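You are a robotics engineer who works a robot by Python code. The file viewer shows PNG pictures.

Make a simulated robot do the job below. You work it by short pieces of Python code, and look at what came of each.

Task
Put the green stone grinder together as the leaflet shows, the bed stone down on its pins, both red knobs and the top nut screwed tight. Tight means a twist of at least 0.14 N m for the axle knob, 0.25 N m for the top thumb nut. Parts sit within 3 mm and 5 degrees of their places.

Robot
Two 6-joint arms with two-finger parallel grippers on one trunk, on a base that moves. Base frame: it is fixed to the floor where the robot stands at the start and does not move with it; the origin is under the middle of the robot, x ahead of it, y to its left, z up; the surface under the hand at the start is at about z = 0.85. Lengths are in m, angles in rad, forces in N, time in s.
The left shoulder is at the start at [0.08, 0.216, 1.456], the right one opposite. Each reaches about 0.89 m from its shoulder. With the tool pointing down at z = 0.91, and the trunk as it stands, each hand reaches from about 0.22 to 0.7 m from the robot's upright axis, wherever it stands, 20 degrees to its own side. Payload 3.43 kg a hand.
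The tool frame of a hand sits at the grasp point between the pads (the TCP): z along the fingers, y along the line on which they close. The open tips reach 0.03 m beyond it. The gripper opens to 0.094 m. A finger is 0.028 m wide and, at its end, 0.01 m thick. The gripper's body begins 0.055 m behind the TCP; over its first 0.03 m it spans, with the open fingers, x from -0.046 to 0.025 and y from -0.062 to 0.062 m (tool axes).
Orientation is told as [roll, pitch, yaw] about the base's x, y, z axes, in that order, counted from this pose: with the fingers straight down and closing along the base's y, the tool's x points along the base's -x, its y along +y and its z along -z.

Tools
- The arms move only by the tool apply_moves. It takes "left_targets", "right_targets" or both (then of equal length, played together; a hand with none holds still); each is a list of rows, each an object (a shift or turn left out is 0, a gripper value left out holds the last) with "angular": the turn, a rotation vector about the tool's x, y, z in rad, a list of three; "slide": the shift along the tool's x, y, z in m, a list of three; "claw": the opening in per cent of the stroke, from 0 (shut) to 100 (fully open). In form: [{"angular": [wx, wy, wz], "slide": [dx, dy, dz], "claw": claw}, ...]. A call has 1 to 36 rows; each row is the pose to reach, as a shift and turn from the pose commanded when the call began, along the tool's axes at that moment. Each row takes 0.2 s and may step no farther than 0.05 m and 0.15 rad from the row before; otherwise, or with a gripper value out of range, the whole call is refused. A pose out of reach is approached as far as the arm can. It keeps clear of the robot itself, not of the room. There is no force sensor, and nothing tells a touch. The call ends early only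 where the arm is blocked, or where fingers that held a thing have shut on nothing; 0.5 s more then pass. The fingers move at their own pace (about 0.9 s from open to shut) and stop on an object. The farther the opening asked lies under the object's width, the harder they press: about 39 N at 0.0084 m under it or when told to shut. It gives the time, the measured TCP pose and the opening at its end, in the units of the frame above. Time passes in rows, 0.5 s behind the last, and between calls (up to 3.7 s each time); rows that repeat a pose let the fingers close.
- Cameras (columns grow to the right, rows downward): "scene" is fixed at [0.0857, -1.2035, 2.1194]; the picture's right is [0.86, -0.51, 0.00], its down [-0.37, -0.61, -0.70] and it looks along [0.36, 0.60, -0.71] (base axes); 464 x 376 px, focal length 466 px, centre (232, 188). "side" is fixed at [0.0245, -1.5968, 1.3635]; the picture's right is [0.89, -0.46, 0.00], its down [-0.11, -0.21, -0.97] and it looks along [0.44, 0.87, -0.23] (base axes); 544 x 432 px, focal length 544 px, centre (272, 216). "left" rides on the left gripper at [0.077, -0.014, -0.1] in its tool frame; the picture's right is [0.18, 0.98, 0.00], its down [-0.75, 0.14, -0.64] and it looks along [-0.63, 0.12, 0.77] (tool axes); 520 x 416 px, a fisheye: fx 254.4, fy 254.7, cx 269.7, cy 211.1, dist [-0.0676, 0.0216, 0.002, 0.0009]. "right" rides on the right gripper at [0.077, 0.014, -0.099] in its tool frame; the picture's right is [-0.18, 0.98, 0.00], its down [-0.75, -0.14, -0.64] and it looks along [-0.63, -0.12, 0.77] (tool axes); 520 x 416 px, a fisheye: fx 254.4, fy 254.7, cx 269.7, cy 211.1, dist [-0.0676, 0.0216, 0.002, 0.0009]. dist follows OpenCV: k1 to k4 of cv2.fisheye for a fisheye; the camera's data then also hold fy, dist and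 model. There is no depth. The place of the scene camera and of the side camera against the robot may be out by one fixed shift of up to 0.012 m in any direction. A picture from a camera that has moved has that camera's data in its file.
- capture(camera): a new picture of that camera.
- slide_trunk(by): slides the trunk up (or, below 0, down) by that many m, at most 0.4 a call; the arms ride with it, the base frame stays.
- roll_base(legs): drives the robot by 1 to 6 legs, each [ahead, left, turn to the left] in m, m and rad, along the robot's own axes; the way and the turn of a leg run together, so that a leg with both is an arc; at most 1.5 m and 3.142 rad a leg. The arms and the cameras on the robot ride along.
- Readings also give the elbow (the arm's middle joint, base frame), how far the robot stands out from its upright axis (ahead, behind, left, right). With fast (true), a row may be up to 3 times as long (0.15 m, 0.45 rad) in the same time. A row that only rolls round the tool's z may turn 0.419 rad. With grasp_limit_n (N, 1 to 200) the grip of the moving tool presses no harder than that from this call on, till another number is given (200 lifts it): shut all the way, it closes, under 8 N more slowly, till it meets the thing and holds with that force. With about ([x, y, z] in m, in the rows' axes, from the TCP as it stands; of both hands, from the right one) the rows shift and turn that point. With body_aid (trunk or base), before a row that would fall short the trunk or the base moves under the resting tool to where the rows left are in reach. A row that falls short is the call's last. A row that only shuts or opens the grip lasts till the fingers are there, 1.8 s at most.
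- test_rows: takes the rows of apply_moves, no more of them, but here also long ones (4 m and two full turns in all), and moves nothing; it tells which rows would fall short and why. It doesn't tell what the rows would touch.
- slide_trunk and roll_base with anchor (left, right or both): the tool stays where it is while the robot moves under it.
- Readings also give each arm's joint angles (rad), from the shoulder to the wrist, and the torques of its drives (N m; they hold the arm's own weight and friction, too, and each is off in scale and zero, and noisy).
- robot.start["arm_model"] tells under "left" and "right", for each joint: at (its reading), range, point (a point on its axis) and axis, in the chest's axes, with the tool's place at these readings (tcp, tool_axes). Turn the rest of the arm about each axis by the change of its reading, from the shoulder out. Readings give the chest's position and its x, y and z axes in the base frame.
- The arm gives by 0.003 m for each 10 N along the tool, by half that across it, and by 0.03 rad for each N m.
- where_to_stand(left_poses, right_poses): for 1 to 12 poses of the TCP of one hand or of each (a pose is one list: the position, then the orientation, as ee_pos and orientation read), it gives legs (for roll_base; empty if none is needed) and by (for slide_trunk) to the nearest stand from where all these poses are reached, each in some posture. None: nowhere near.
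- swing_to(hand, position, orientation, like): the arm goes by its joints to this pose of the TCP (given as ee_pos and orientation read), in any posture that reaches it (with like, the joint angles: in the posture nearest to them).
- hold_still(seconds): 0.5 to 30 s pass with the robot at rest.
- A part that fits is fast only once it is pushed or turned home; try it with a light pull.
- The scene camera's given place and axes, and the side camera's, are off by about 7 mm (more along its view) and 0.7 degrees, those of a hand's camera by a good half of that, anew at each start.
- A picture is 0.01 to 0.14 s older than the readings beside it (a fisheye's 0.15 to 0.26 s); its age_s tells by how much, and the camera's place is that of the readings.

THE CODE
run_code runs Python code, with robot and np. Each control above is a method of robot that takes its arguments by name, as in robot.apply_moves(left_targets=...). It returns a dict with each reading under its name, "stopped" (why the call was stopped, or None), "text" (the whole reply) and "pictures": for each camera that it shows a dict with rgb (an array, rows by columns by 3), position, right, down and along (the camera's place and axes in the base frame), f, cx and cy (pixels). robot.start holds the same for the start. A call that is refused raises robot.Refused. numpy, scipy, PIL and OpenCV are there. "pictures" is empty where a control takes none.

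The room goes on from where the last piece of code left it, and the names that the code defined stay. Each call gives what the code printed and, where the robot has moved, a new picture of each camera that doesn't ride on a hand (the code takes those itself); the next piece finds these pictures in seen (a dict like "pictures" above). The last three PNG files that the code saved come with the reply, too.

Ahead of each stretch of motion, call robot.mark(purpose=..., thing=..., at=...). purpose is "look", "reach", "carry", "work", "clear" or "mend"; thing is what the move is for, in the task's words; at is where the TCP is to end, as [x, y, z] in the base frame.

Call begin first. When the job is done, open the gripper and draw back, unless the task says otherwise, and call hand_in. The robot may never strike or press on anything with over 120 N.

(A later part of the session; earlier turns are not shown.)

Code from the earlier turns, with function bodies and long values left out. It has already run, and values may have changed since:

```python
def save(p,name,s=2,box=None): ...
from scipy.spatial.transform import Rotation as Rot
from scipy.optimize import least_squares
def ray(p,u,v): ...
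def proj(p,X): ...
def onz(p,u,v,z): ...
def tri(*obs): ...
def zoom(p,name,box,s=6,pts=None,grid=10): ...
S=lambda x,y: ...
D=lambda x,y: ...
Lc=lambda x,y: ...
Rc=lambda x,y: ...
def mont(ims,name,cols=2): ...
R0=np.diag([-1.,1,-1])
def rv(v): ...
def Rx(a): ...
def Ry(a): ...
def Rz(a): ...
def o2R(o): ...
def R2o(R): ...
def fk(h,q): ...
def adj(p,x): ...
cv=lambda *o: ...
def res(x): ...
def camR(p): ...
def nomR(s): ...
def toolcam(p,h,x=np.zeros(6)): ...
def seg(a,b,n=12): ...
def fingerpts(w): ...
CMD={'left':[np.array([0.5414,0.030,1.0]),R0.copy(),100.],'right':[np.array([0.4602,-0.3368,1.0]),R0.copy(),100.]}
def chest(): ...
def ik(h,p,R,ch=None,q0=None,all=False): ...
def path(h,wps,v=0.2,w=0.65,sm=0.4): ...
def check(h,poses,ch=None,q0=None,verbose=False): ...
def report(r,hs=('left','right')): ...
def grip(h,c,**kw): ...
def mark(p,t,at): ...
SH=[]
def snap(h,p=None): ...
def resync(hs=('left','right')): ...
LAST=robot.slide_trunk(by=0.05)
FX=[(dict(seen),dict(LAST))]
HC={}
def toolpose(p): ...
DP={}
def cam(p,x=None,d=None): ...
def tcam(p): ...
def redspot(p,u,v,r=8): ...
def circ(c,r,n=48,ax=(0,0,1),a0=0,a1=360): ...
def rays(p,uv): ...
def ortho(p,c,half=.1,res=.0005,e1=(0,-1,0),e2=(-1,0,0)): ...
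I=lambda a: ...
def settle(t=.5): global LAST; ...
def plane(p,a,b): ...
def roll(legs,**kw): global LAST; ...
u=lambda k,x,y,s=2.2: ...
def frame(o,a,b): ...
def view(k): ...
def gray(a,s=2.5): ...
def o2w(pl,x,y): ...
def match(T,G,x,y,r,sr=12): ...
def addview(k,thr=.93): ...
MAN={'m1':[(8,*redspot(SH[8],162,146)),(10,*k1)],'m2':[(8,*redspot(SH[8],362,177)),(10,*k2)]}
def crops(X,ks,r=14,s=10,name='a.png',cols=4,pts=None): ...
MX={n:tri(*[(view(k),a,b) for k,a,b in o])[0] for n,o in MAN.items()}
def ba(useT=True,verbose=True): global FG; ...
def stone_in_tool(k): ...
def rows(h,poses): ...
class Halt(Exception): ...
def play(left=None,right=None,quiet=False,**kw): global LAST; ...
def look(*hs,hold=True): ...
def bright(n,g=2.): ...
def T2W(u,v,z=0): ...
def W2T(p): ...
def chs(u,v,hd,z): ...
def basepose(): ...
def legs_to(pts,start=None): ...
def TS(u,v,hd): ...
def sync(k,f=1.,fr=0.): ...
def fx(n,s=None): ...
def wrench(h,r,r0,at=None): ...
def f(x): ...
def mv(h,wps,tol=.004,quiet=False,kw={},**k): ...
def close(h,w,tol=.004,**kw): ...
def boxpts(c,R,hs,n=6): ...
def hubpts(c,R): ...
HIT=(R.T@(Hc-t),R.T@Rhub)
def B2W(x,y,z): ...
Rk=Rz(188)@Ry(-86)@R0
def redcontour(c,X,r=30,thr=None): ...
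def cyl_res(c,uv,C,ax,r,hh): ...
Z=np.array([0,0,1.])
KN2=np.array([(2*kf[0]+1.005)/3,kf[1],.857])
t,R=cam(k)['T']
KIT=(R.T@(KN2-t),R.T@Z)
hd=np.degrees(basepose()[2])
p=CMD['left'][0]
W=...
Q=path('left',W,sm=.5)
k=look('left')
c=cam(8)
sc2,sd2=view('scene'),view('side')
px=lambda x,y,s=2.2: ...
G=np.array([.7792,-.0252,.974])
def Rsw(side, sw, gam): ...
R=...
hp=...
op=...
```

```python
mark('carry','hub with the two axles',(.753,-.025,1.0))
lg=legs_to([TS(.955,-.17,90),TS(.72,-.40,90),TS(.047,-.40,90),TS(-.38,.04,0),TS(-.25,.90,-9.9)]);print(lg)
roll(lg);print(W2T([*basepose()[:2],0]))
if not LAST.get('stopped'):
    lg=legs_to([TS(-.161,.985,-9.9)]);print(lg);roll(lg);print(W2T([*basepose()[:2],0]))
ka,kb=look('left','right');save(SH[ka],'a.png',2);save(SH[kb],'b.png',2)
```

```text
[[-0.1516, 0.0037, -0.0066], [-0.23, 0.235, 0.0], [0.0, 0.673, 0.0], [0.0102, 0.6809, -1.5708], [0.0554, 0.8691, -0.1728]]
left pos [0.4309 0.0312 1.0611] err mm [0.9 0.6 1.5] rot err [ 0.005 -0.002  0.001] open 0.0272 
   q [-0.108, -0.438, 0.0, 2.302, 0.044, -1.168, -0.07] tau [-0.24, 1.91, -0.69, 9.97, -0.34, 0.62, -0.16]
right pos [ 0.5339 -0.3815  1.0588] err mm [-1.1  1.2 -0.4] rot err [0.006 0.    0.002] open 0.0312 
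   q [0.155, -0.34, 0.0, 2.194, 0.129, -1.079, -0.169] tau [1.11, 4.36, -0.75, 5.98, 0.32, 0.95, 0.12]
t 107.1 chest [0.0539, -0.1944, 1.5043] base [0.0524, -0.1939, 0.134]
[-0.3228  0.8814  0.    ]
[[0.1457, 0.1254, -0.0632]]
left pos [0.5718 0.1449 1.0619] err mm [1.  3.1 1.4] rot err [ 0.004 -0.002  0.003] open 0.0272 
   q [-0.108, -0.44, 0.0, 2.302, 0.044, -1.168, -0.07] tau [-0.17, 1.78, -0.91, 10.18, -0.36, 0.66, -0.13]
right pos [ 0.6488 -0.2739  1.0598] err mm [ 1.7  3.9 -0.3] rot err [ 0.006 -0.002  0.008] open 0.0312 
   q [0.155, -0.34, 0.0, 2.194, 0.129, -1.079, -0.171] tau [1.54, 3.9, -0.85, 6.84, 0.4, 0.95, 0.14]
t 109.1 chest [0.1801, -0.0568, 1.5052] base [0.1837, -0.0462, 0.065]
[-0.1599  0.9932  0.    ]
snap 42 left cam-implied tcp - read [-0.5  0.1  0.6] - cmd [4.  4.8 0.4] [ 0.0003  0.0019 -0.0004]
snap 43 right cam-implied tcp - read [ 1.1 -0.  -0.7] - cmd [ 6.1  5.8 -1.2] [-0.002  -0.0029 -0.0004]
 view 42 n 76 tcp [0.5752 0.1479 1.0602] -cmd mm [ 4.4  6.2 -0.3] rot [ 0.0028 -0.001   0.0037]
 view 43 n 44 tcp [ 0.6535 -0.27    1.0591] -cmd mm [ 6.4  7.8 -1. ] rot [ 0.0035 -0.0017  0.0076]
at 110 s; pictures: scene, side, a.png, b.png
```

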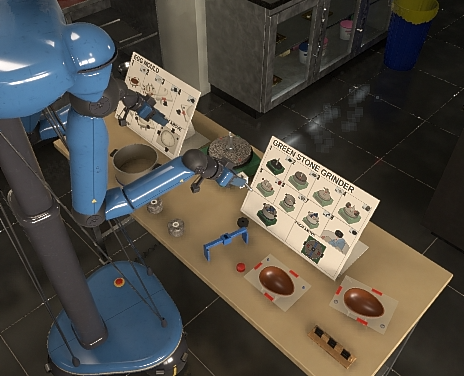

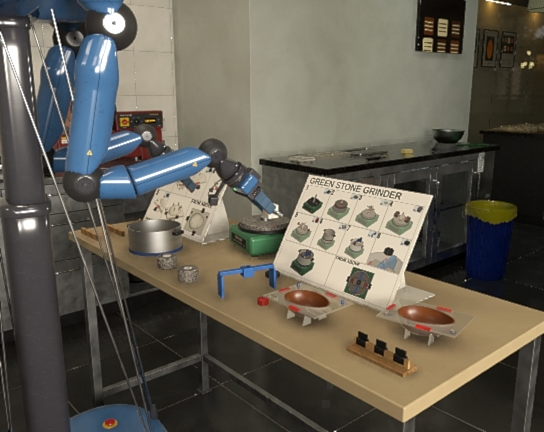

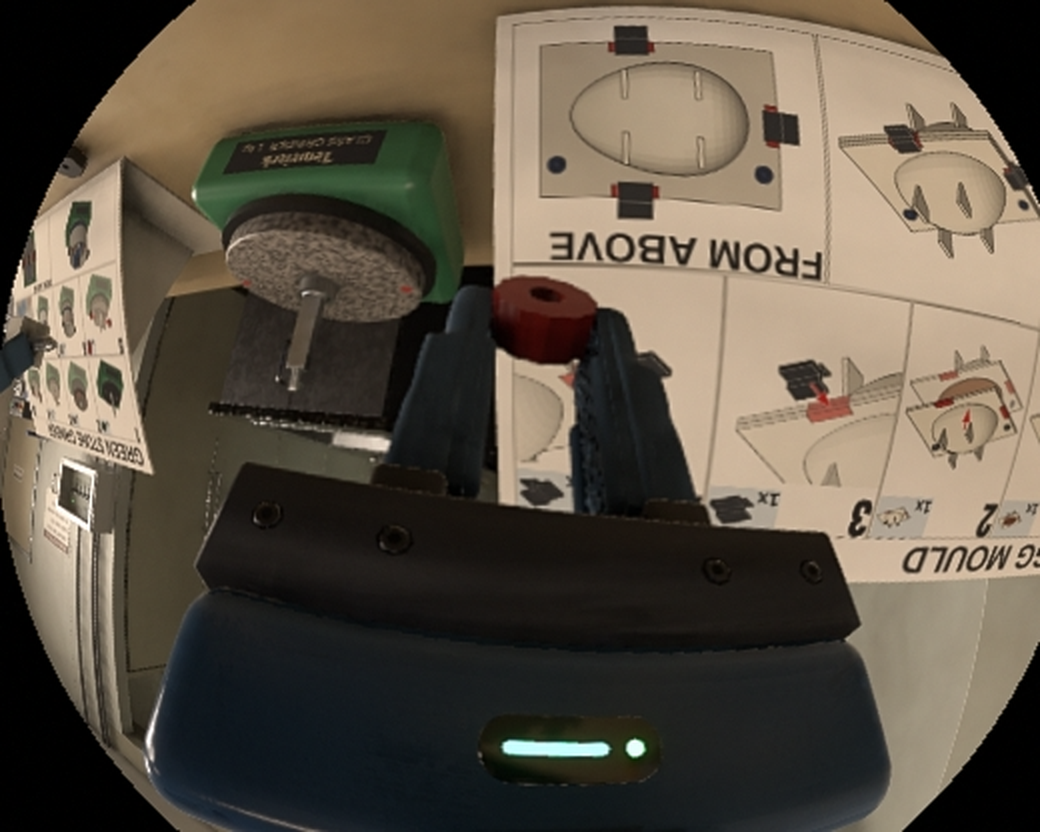

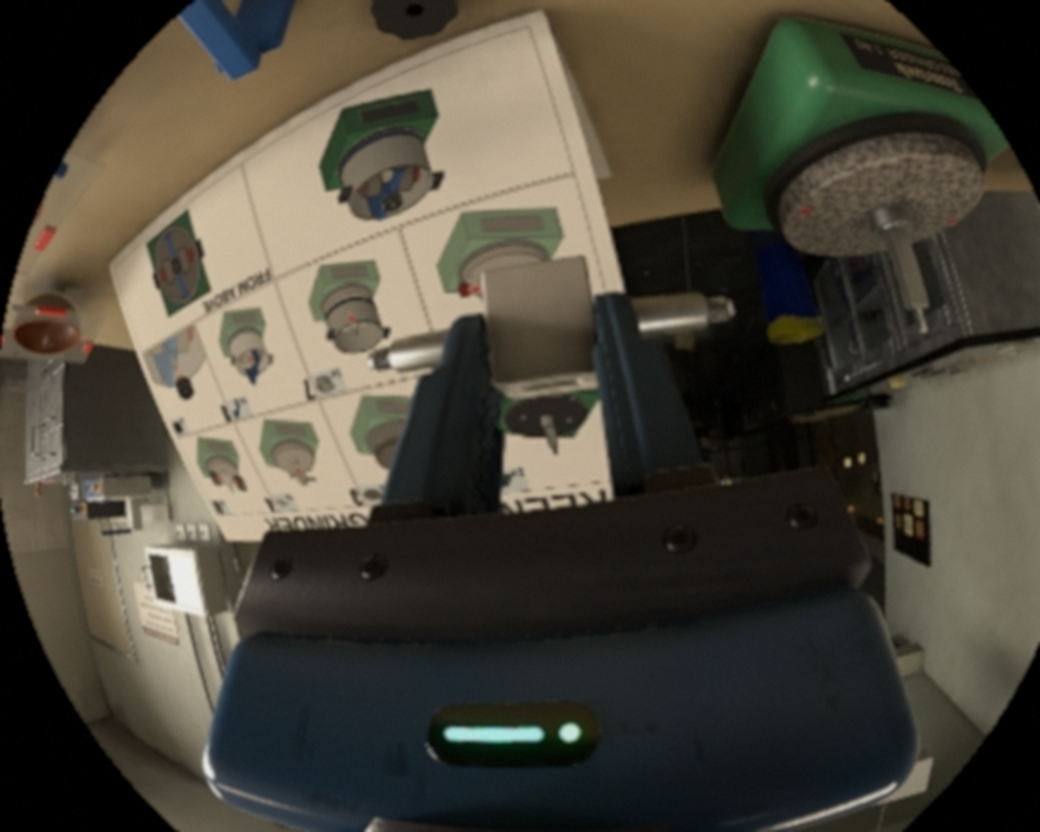

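```python
sync(42,1,.5);sync(43,1,.5);print(LAST['chest position'],DP[42],DP[43],HC)
from scipy.ndimage import map_coordinates,gaussian_filter
def findedge(c,X,T,sr,minG=3):
    if '_g' not in c: c['_g']=gaussian_filter(np.asarray(c['rgb']).astype(float),(.5,.5,0))
    uv=proj(c,X);t=proj(c,X+T*1e-4)-uv;t/=np.linalg.norm(t,axis=1,keepdims=True);n=np.c_[-t[:,1],t[:,0]]
    s=np.arange(-sr-.75,sr+.76,.25);out=0
    for a in(-1,0,1):
        Pp=uv[:,None]+a*t[:,None]+s[None,:,None]*n[:,None]
        out=out+np.stack([map_coordinates(c['_g'][...,ch],[Pp[...,1],Pp[...,0]],order=1,mode='nearest') for ch in range(3)],-1)/3
    g=np.linalg.norm(out[:,4:]-out[:,:-4],axis=2)/1.73;s=s[2:-2];g=gaussian_filter(g,(0,1.))
    i=g.argmax(1);ok=(i>0)&(i<len(s)-1)&(g.max(1)>minG);i=np.clip(i,1,len(s)-2);r=np.arange(len(i))
    d=s[i]+.25*(g[r,i-1]-g[r,i+1])/(2*(g[r,i-1]+g[r,i+1]-2*g[r,i])-1e-9)
    return uv+d[:,None]*n,n,ok
def edgefit(model,x0,sig,srs=(3,2,1.5),minG=3):
    x0=np.array(x0,float);x=x0.copy();sig=np.array(sig,float)
    for sr in srs:
        E=[findedge(c,X,T,sr,minG) for c,X,T in model(x)]
        f=lambda x:np.concatenate([(((proj(c,X)-e)*n).sum(1)/.5)[ok] for (c,X,T),(e,n,ok) in zip(model(x),E)]+[(x-x0)/sig])
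        s=least_squares(f,x,x_scale=sig,loss='soft_l1');x=s.x
    return x,np.sqrt(np.diag(np.linalg.inv(s.jac.T@s.jac))),round(float(np.sqrt((s.fun**2).mean())*.5),2),[int(e[2].sum()) for e in E]
def E_(c,a,b,n=10,m=.1):
    a=np.array(a,float);b=np.array(b,float);d=b-a;return (c,seg(a+m*d,b-m*d,n),np.tile(d/np.linalg.norm(d),(n,1)))
def show(model,x,name,r=50,s=6,g=1.):
    M=model(x);cs=[]
    for c,_,_ in M:
        if not any(c is d for d in cs): cs.append(c)
    ims=[]
    for c in cs:
        pts=np.vstack([X for d,X,_ in M if d is c]);ims+=crops(pts.mean(0),[c],r=r,s=s,name=None,pts=pts)
    mont(ims,name,min(3,len(ims)))
    if g!=1: bright(name,g)
V={k:cam(k) for k in(42,43,25,22)}
def shaft(x,ks=(42,43,25,22)):
    R=Rz(x[2]);Pt=lambda a,b,z:np.array([x[0],x[1],z])+R@[a*x[3],b*x[4],0];M=[]
    for k,es in((42,[(-1,-1),(1,1),(-1,1)]),(43,[(-1,1),(1,-1)]),(25,[(-1,-1),(-1,1)]),(22,[(-1,-1),(-1,1)])):
        if k not in ks: continue
        for a,b in es: M.append(E_(V[k],Pt(a,b,.972),Pt(a,b,x[5])))
        M.append(E_(V[k],Pt(-1,-1,x[5]),Pt(-1,1,x[5]),4))
    return M
r=edgefit(shaft,[.7792,-.0252,0,.005,.008,1.011],[.002,.002,1,.001,.001,.002]);print(r);show(shaft,r[0],'a.png',45,6,1.5)
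tc=tcam(43)
def hubm(x,c=None,T=None):
    c=tc if c is None else c;o=HIT[0]+x[:3];R=rv(x[3:6])@HIT[1];hs=np.array([x[6],x[6],x[7]]);Pt=lambda *s:o+R@(np.array(s)*hs)
    M=[E_(c,Pt(-1,-1,-1),Pt(-1,1,-1)),E_(c,Pt(-1,-1,-1),Pt(-1,-1,-.3),5),E_(c,Pt(-1,1,-1),Pt(-1,1,-.3),5),E_(c,Pt(-1,-.8,1),Pt(-1,.8,1)),E_(c,Pt(1,-.8,1),Pt(1,.8,1))]
    ax=R[:,1]
    for s in(-1,1):
        m=o+ax*s*.043;n=np.cross(ax,m-c['position']);n/=np.linalg.norm(n)
        for q in(-1,1): M.append(E_(c,m-ax*.007+q*n*x[8],m+ax*.007+q*n*x[8],5))
    return M
r=edgefit(hubm,[0,0,0,0,0,0,.0155,.018,.005],[.0007,.001,.0007,.01,.005,.01,.0005,.0005,.0005]);print(r);show(hubm,r[0],'b.png',105,5)
```

```text
[0.1851, -0.052, 1.5058] [ 0.0002  0.0014 -0.0004  0.0007  0.0012  0.0005] [ 0.0008  0.0019 -0.0001  0.0009  0.0001  0.0013] {'left': array([-0.0004,  0.0014, -0.0013, -0.0026, -0.008 ,  0.0009]), 'right': array([ 0.0028, -0.001 , -0.0045,  0.003 , -0.0051, -0.0031])}
(array([ 0.7774, -0.0256, -0.4185,  0.005 ,  0.0078,  1.0142]), array([0.0002, 0.0001, 0.7985, 0.0002, 0.0001, 0.0002]), 0.34, [10, 0, 10, 2, 10, 10, 3, 8, 7, 4, 7, 10, 4])
(array([ 0.0001,  0.0009,  0.    ,  0.0104, -0.0093, -0.0051,  0.0154,  0.0183,  0.0054]), array([0.0003, 0.0002, 0.0006, 0.0132, 0.0052, 0.0077, 0.0001, 0.0001, 0.0002]), 0.6, [8, 5, 5, 10, 10, 3, 5, 5, 5])
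at 110 s; pictures: a.png, b.png
```

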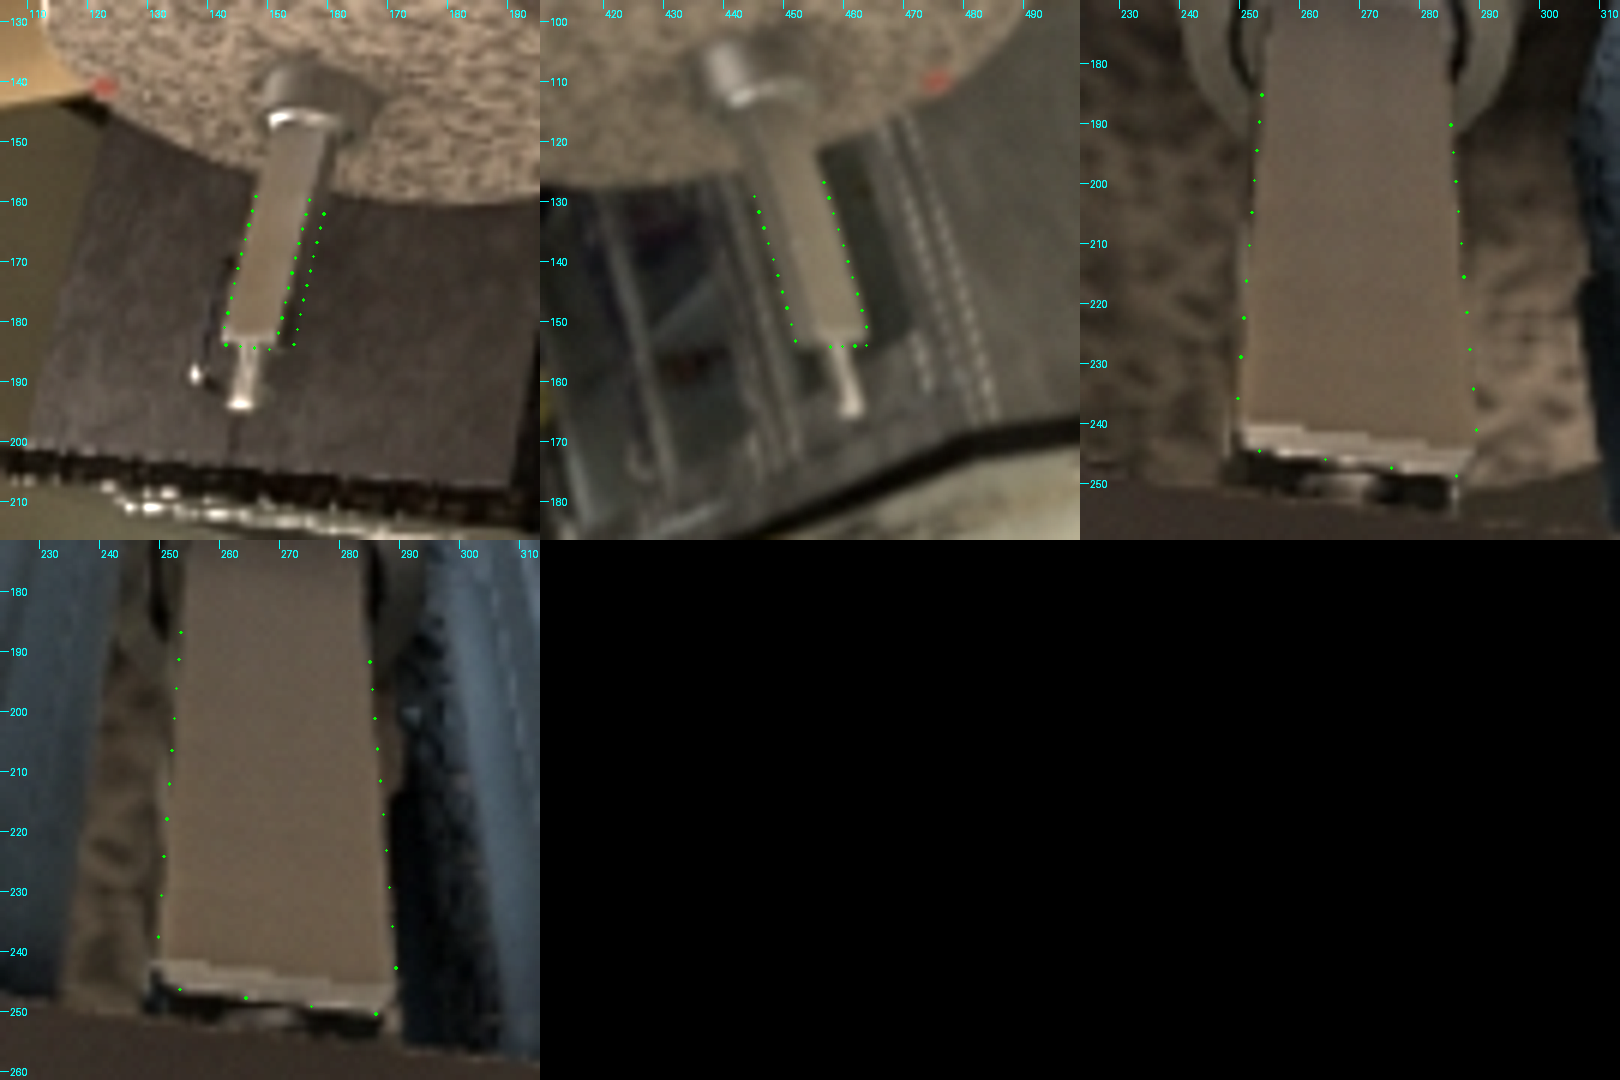

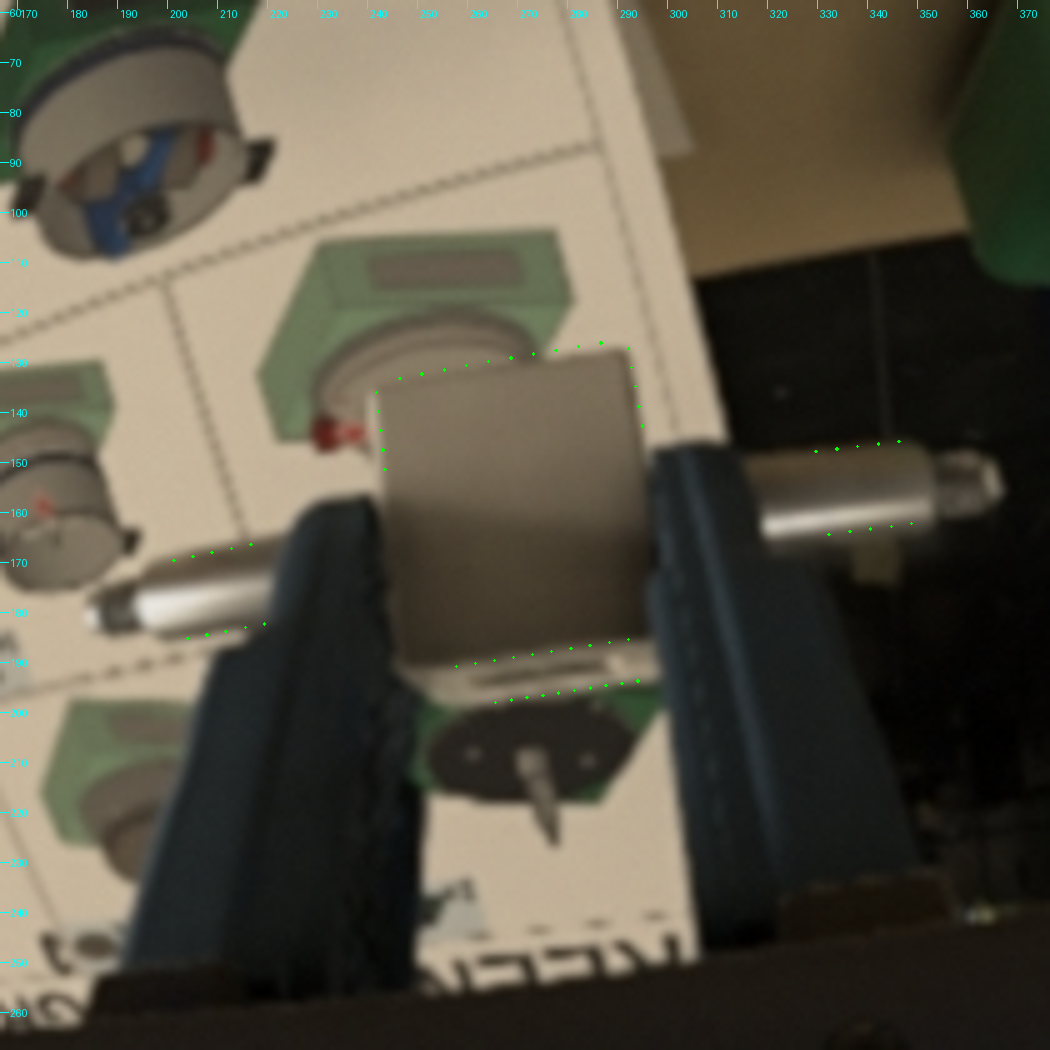

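```python
HIT=(HIT[0]+[-.0002,.0008,0],rv([.002,0,-.003])@HIT[1])
MAN['shafttop']+=[(42,145.3,194.6),(43,461.8,165.7)];ba(verbose=False);print(MX['shafttop'])
G=np.array([.7785,-.0254,0])
def hubpose(c,Rw=np.eye(3)):
    R=Rw@HIT[1].T;return np.array(c)-R@HIT[0],R
p1,R1=hubpose(G+[-.03,-.06,1.065]);p2,_=hubpose(G+[0,0,1.062]);p3,_=hubpose(G+[0,0,1.050])
mv('right',[(p1,R1,0),(p2,R1,0,.1),(p3,R1,0,.03)],v=.18,sm=.5)
ka,kb=look('left','right');t,R=cam(kb)['T'];Hn=t+R@HIT[0];print(Hn,Rot.from_matrix(R@HIT[1]).as_rotvec())
shp=lambda:np.vstack([boxpts(G+[0,0,.985],np.eye(3),np.array([.005,.008,.028])),circ(G+[0,0,1.0275],.003,8)])
pts=np.vstack([hubpts(Hn,R@HIT[1]),shp()])
mont(crops(G+[0,0,1.02],[ka],r=45,s=9,name=None,pts=pts)+crops(G+[0,0,1.02],[kb],r=100,s=4,name=None,pts=pts),'a.png');bright('a.png',1.4)
```

```text
[ 0.7781 -0.0259  1.0281]
right pos [ 0.7494 -0.0277  1.0791] err mm [-1.7 -1.6  2.6] rot err [0.001 0.001 0.006] open 0.0312 
   q [-0.553, 0.143, 0.0, 1.772, -0.443, -1.26, 0.609] tau [1.89, 12.22, -0.73, 6.13, -0.47, 0.67, 0.12]
t 113.4 chest [0.1852, -0.0518, 1.5058] base [0.1866, -0.0533, 0.073]
snap 44 left cam-implied tcp - read [-0.5  0.1  0.6] - cmd [-0.4 -1.3  0.5] [ 0.0003  0.0019 -0.0003]
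snap 45 right cam-implied tcp - read [ 0.1 -0.6 -0.7] - cmd [-1.6 -2.3  1.6] [0.0006 0.0009 0.0012]
 view 44 n 80 tcp [0.5745 0.1467 1.0608] -cmd mm [-0.8 -1.3  0.5] rot [ 0.002  -0.0011  0.0017]
 view 45 n 31 tcp [ 0.749  -0.0283  1.0787] -cmd mm [-2.1 -2.2  2.2] rot [-0.0002  0.0017  0.0072]
[ 0.7764 -0.0274  1.0521] [-0.0002  0.0017  0.0072]
at 114 s; pictures: scene, side, a.png
```

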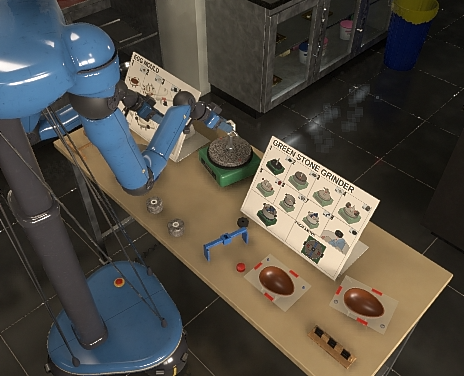

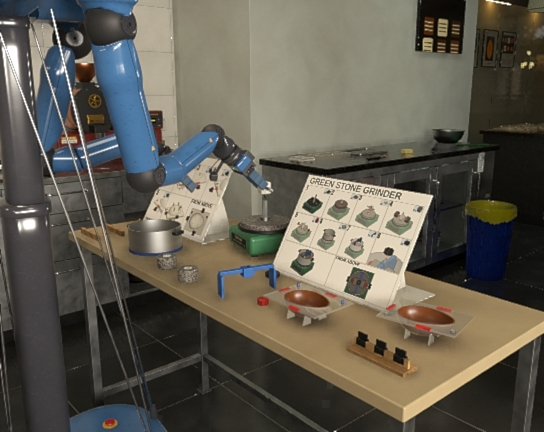

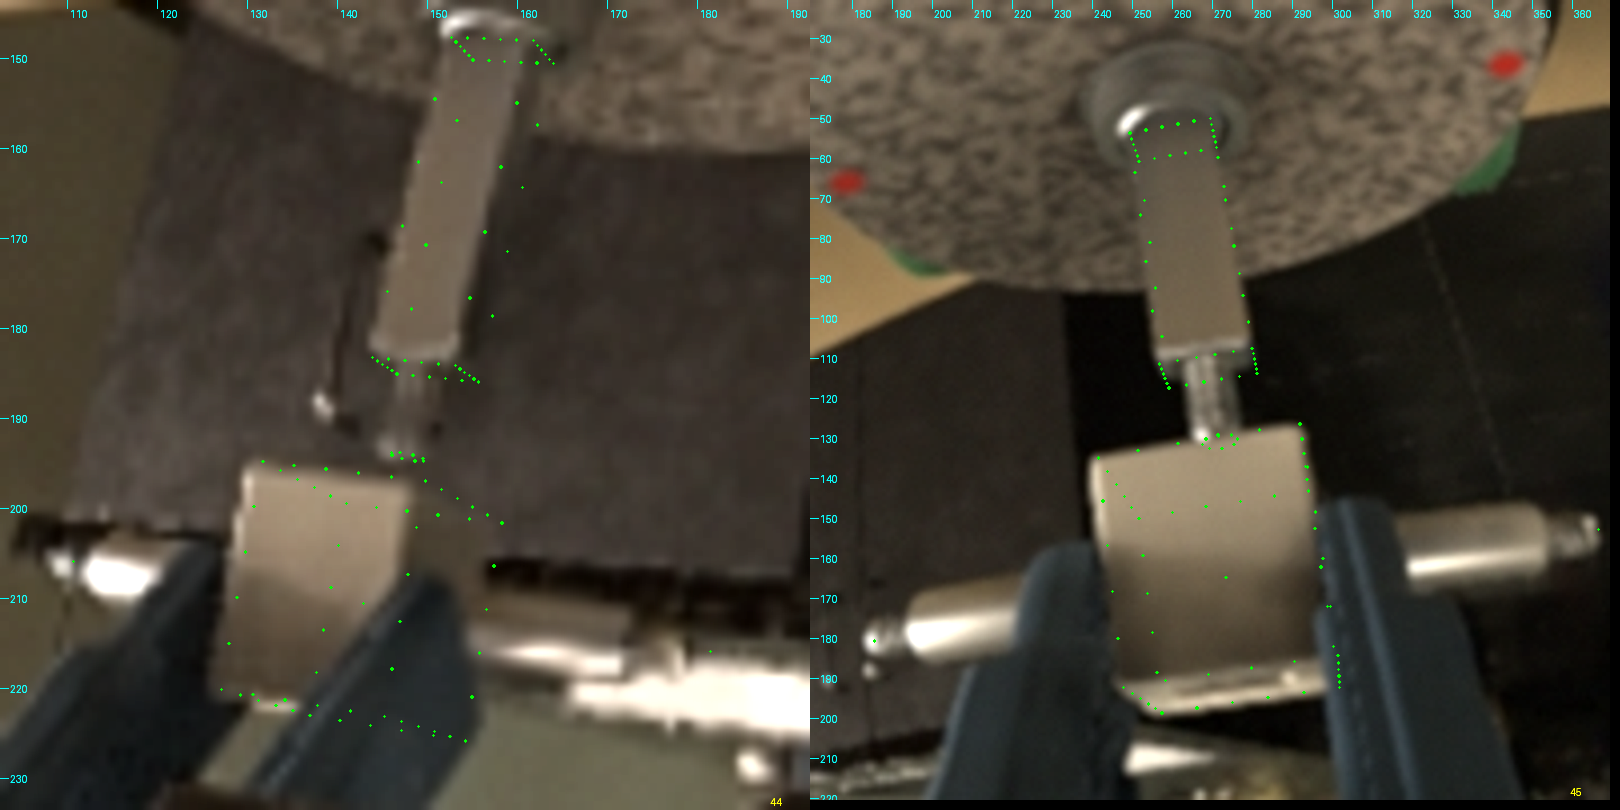

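```python
def relhub(ka,kb,name='a.png'):
    ca,cb=cam(ka),cam(kb);t,R=cb['T'];H0=t+R@HIT[0];RH=R@HIT[1]
    def m(x):
        Ps=lambda a,b,z:np.array([x[0]+a*.005,x[1]+b*.008,z]);Ph=lambda *s:H0+x[2:5]+RH@(np.array(s)*[.0155,.0155,.018])
        return [E_(ca,Ps(-1,-1,.975),Ps(-1,-1,1.008)),E_(ca,Ps(-1,1,.975),Ps(-1,1,1.008)),E_(cb,Ps(-1,-1,.965),Ps(-1,-1,1.005)),E_(cb,Ps(-1,1,.965),Ps(-1,1,1.005)),
          E_(ca,Ph(-1,-1,-1),Ph(-1,-1,.5)),E_(ca,Ph(-1,1,-1),Ph(-1,1,-.1)),E_(ca,Ph(-1,-1,-1),Ph(-1,.5,-1)),E_(cb,Ph(-1,-1,-1),Ph(-1,-1,-.3),6),E_(cb,Ph(-1,1,-1),Ph(-1,1,-.3),6),E_(cb,Ph(-1,-1,-1),Ph(-1,-.6,-1),3),E_(cb,Ph(-1,1,-1),Ph(-1,.6,-1),3)]
    r=edgefit(m,[G[0],G[1],0,0,0],[.002]*5,srs=(2,1.5));x=r[0];print(r,'hub',H0+x[2:5],'shaft-hub mm',np.round((x[:2]-(H0+x[2:5])[:2])*1e3,1),'rot',Rot.from_matrix(RH).as_rotvec());show(m,x,name,70,5,1.4)
    return x[:2]-(H0+x[2:5])[:2],H0+x[2:5]
e,Hn=relhub(ka,kb)
e=(e+np.array([.0021,.002]))/2
sync(kb,1,.8);p=CMD['right'][0]
mv('right',[(p+[e[0],e[1],-.003],R1,0,.012),(p+[e[0],e[1],1.0335-Hn[2]],R1,0,.025)],sm=.4)
ka,kb=look('left','right');e,Hn=relhub(ka,kb)
```

```text
(array([ 0.7773, -0.0257, -0.0047, -0.0001,  0.0018]), array([0.0005, 0.0001, 0.0004, 0.0001, 0.0002]), 0.34, [10, 10, 10, 9, 10, 10, 10, 5, 6, 3, 3]) hub [ 0.7717 -0.0275  1.054 ] shaft-hub mm [5.6 1.8] rot [-0.0002  0.0017  0.0072]
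right pos [ 0.7528 -0.0263  1.0577] err mm [-0.1  0.1 -0.5] rot err [-0.001  0.004 -0.003] open 0.0312 
   q [-0.553, 0.147, 0.0, 1.702, -0.459, -1.206, 0.648] tau [1.76, 12.22, -0.53, 5.71, -0.53, 0.73, 0.18]
t 115.7 chest [0.1852, -0.0519, 1.5057] base [0.1866, -0.0533, 0.073]
snap 46 left cam-implied tcp - read [-0.6  0.1  0.6] - cmd [-0.5 -1.3  0.5] [ 0.0003  0.0019 -0.0003]
snap 47 right cam-implied tcp - read [-0.3 -0.9  0.4] - cmd [-0.5  0.8  0.6] [-0.0003 -0.001   0.0028]
 view 46 n 78 tcp [0.5746 0.1467 1.0607] -cmd mm [-0.7 -1.2  0.5] rot [ 0.0017 -0.0012  0.0017]
 view 47 n 34 tcp [ 0.7526 -0.0256  1.0582] -cmd mm [-0.3  0.8  0. ] rot [-0.0003  0.0039 -0.0014]
(array([ 0.7755, -0.0246, -0.005 , -0.0001,  0.002 ]), array([0.0005, 0.0001, 0.0004, 0.0001, 0.0002]), 0.38, [10, 10, 8, 9, 10, 10, 10, 6, 6, 3, 3]) hub [ 0.7748 -0.0251  1.0336] shaft-hub mm [0.7 0.5] rot [-0.0003  0.0039 -0.0014]
at 116 s; pictures: scene, side, a.png
```

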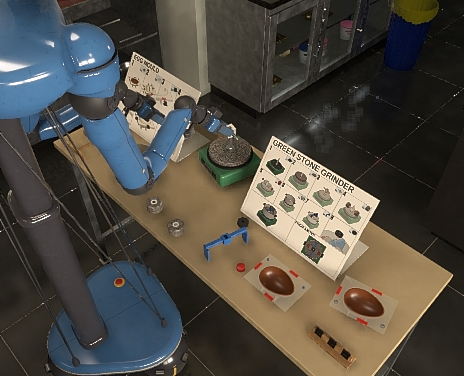

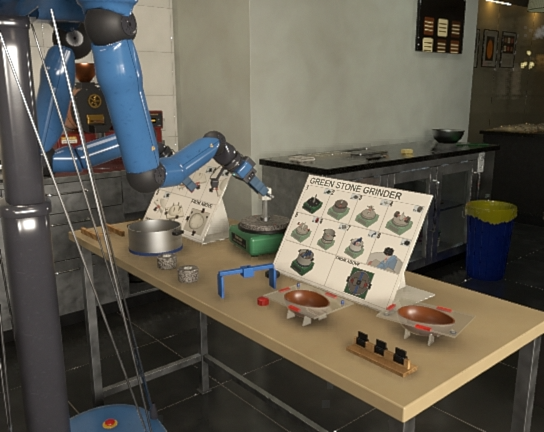

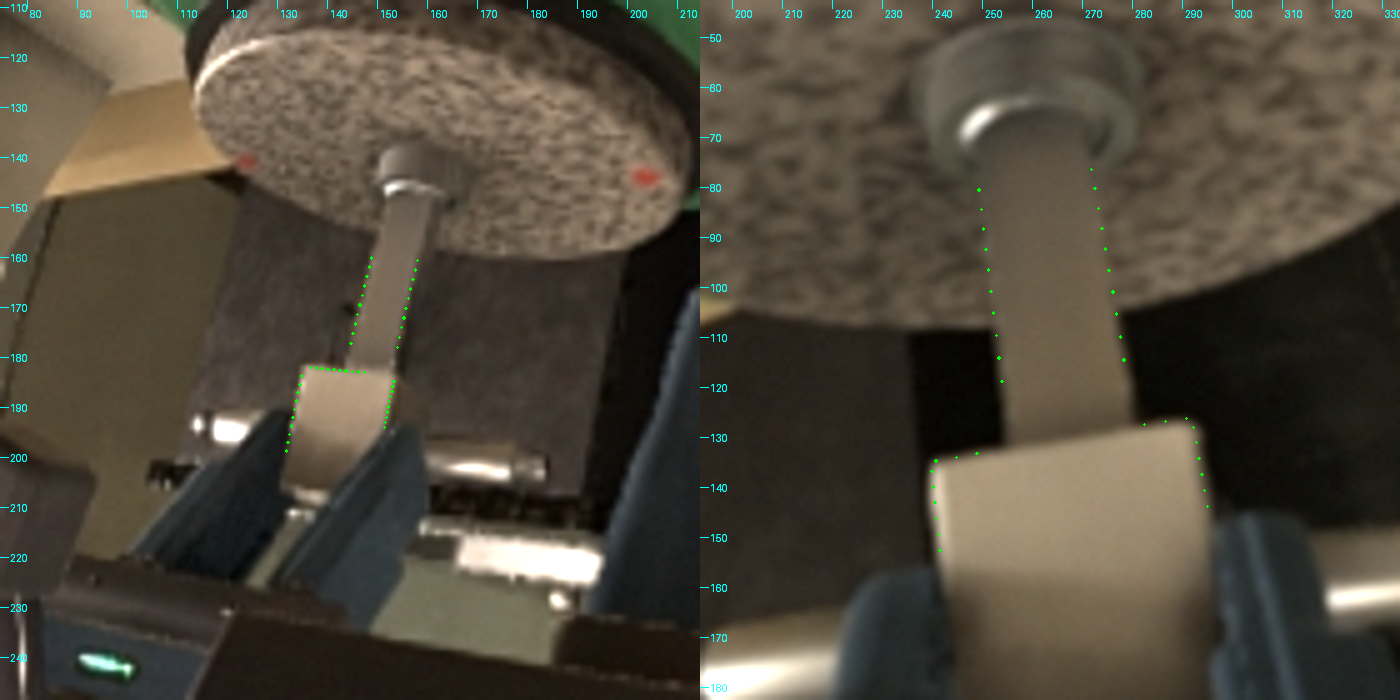

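```python
def avgtau(h,n=6):
    return np.array(LAST[h+'_joint torques'])
r0=dict(LAST);p=CMD['right'][0]+[-.0003,0,0]
r=mv('right',[(p+[0,0,-.009],R1,0,.012)],sm=.4,tol=.02)
print(wrench('right',r,r0,CMD['right'][0]+R1@HIT[0]))
```

```text
right pos [ 0.7536 -0.0247  1.0495] err mm [1.  1.7 0.3] rot err [-0.     0.    -0.002] open 0.0312 
   q [-0.557, 0.143, 0.0, 1.677, -0.468, -1.182, 0.665] tau [0.35, 12.22, -0.77, 6.09, -0.36, 0.4, 0.18]
t 117.5 chest [0.1854, -0.0523, 1.5058] base [0.1866, -0.0534, 0.073]
(array([ 2.1527, -1.7091, -0.7146]), array([ 0.3001, -0.0529,  0.3135]))
at 118 s; pictures: scene, side
```

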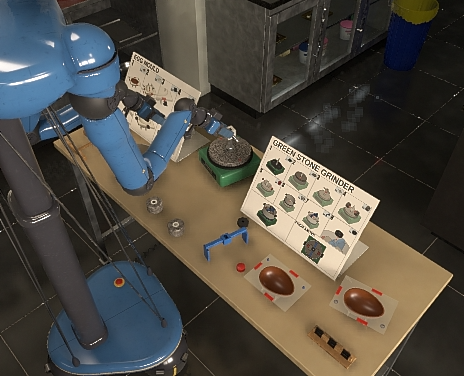

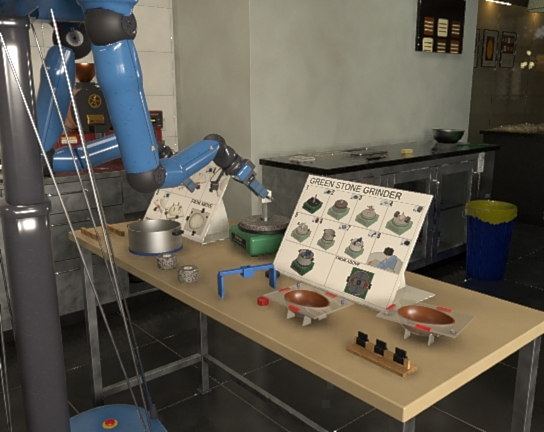

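```python
p=CMD['right'][0].copy()
r=mv('right',[((p[0]+.0003,p[1],1.022),R1,0,.03)],sm=.4,tol=.003)
print(wrench('right',r,r0,CMD['right'][0]+R1@HIT[0]))
r=mv('right',[((p[0]+.0003,p[1],1.004),R1,0,.03),((p[0]+.0003,p[1],.9975),R1,0,.012)],sm=.4,tol=.02)
print(wrench('right',r,r0,CMD['right'][0]+R1@HIT[0]))
ka,kb=look('left','right');t,R=cam(kb)['T'];Hn=t+R@HIT[0];print(Hn)
pts=np.vstack([hubpts(Hn,R@HIT[1])])
mont(crops(G+[0,0,.98],[ka],r=55,s=7,name=None,pts=pts)+crops(G+[0,0,.98],[kb],r=100,s=4,name=None,pts=pts),'a.png');bright('a.png',1.4)
```

```text
right pos [ 0.7526 -0.0267  1.0208] err mm [-0.3 -0.3 -1.2] rot err [ 0.005 -0.003 -0.003] open 0.0312 
   q [-0.555, 0.133, 0.0, 1.599, -0.483, -1.096, 0.71] tau [1.39, 13.21, -0.54, 5.96, -0.64, 0.7, 0.18]
t 119.2 chest [0.1851, -0.0521, 1.5057] base [0.1865, -0.0533, 0.073]
(array([-2.1028, -1.727 ,  0.4973]), array([ 0.3397, -0.144 ,  0.3589]))
right pos [ 0.7527 -0.0247  1.0005] err mm [-0.2  1.7  3. ] rot err [ 0.003 -0.01  -0.006] open 0.0312 
   q [-0.559, 0.133, 0.0, 1.529, -0.511, -1.033, 0.756] tau [-0.25, 10.6, -0.82, 3.39, 0.32, 0.39, 0.3]
t 120.9 chest [0.1847, -0.0525, 1.5059] base [0.1866, -0.0534, 0.073]
(array([-1.3952, -5.2777,  7.2741]), array([0.4921, 0.2193, 0.6651]))
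snap 48 left cam-implied tcp - read [-0.5  0.1  0.6] - cmd [-0.8 -1.7  0.7] [ 0.0006  0.0006 -0.0014]
snap 49 right cam-implied tcp - read [ 0.9 -0.7 -0. ] - cmd [0.7 1.1 3. ] [-0.0004  0.0006  0.0006]
 view 48 n 83 tcp [0.5742 0.1462 1.061 ] -cmd mm [-1.  -1.7  0.7] rot [ 0.0018 -0.0012  0.0018]
 view 49 n 30 tcp [ 0.7528 -0.0252  1.    ] -cmd mm [-0.1  1.2  2.5] rot [ 0.003  -0.0103 -0.0042]
[ 0.7804 -0.0245  0.9738]
at 121 s; pictures: scene, side, a.png
```

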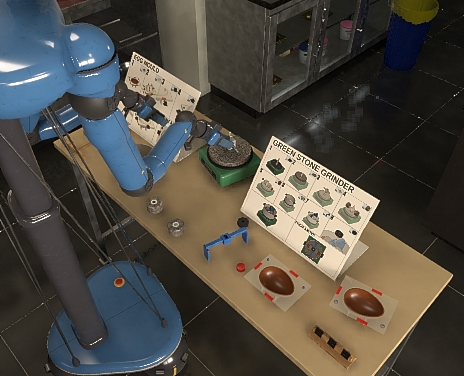

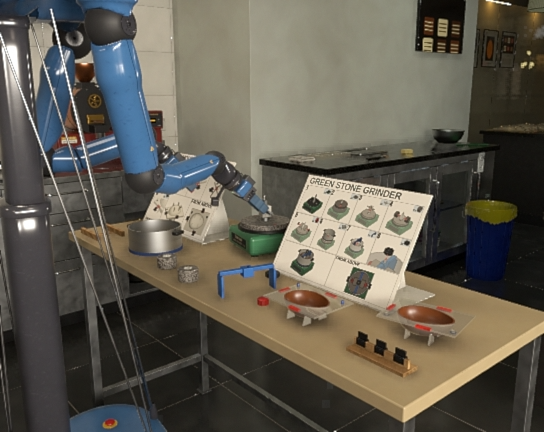

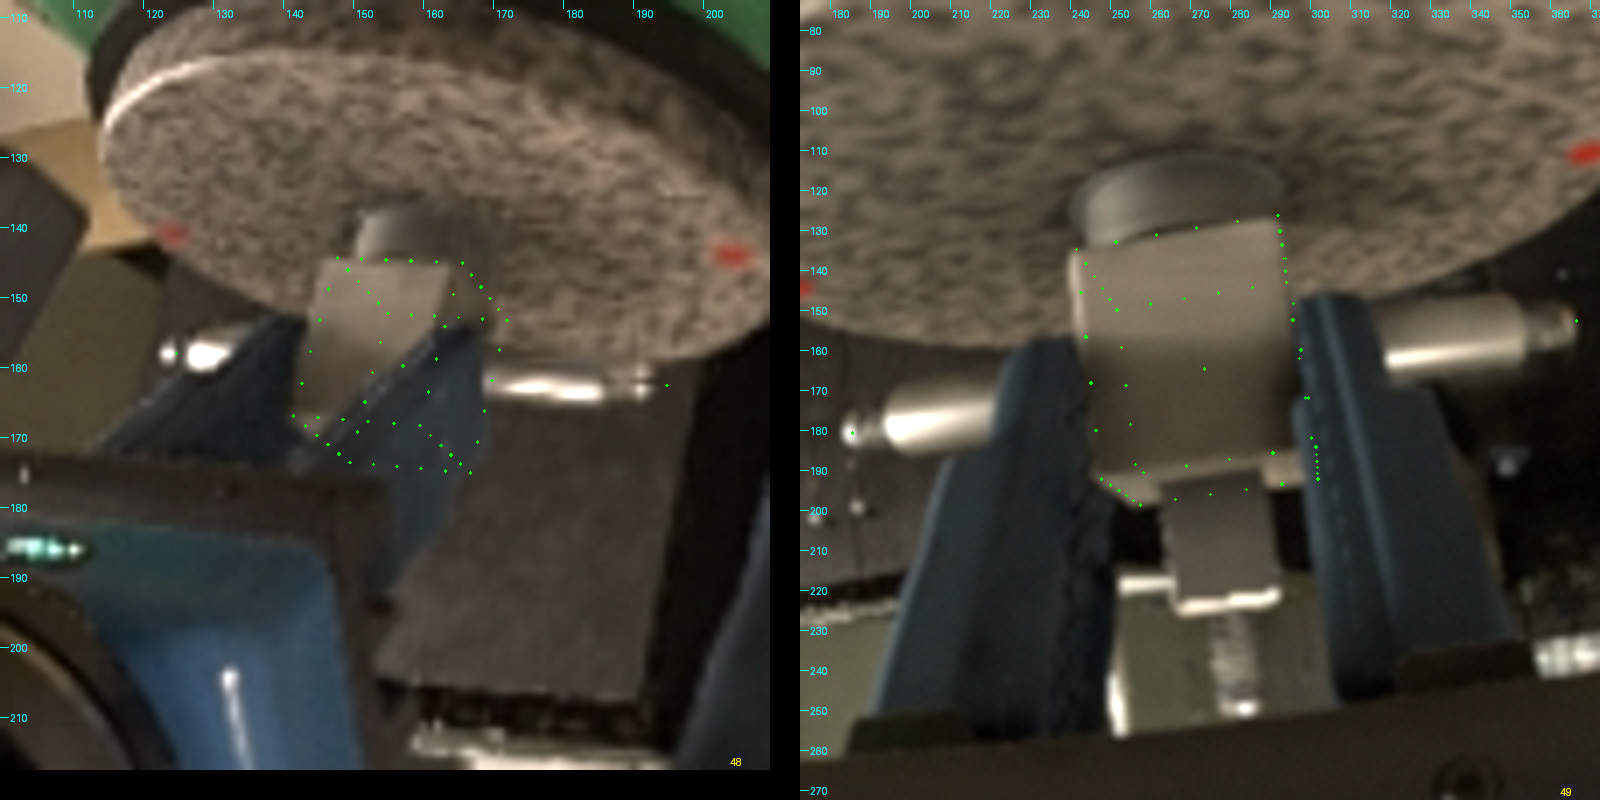

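```python
sc2=view('scene');fs=fx('scene',FX[6][0]) if len(FX)>6 else sc2
# drum and scraper from earlier views
V={k:cam(k) for k in(0,2,11,1,3,9)}
def EC(c,C,r,a0,a1,n=16,ax=(0,0,1)):
    X=circ(C,r,n,ax,a0,a1);T=np.cross(np.array(ax,float),X-np.array(C));return (c,X,T/np.linalg.norm(T,axis=1,keepdims=True))
def drum(x):
    C=(x[0],x[1],x[2]);B=(x[0],x[1],.85)
    return [EC(V[0],C,x[3],-30,80),EC(V[2],C,x[3],-30,100),EC(V[11],C,x[3],30,100),EC(V[11],C,x[3],140,190),EC(V[0],C,x[4],-120,-70),EC(V[2],C,x[4],-130,-70),EC(V[2],B,x[4],-20,100),EC(V[0],B,x[4],-20,100)]
r=edgefit(drum,[.455,.132,.928,.084,.081],[.01]*5,srs=(10,6,3,1.5));print(r);show(drum,r[0],'a.png',100,3);DR=r[0]
mont(crops((.5637,-.3667,.89),[1,3,9,11],r=65,s=6,name=None),'b.png')
mont(crops((.454,-.21,.866),[1,3,11,2],r=36,s=7,name=None,pts=np.vstack([circ((.454,-.21,z),.029,24) for z in(.85,.882)]))+crops((.433,-.076,.866),[1,3,2,9],r=36,s=7,name=None,pts=np.vstack([circ((.433,-.076,z),.029,24) for z in(.85,.882)])),'c.png',4)
print(MX)
```

```text
(array([0.4525, 0.1298, 0.9277, 0.0821, 0.0826]), array([0.0001, 0.0001, 0.0003, 0.0002, 0.0001]), 0.22, [16, 16, 14, 16, 12, 12, 13, 12])
{'m1': array([0.2777, 0.335 , 0.8899]), 'm2': array([0.3744, 0.4414, 0.8847]), 'roller1': array([ 0.4533, -0.2098,  0.8838]), 'roller2': array([ 0.4325, -0.075 ,  0.8842]), 'nut': array([ 0.6663, -0.3062,  0.8672]), 'shafttop': array([ 0.7783, -0.026 ,  1.0282]), 'pin1': array([ 0.7791, -0.0766,  0.9332]), 'pin2': array([0.778 , 0.0266, 0.9341]), 'eggBR': array([0.6036, 0.1035, 0.8565])}
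at 121 s; pictures: a.png, b.png
```

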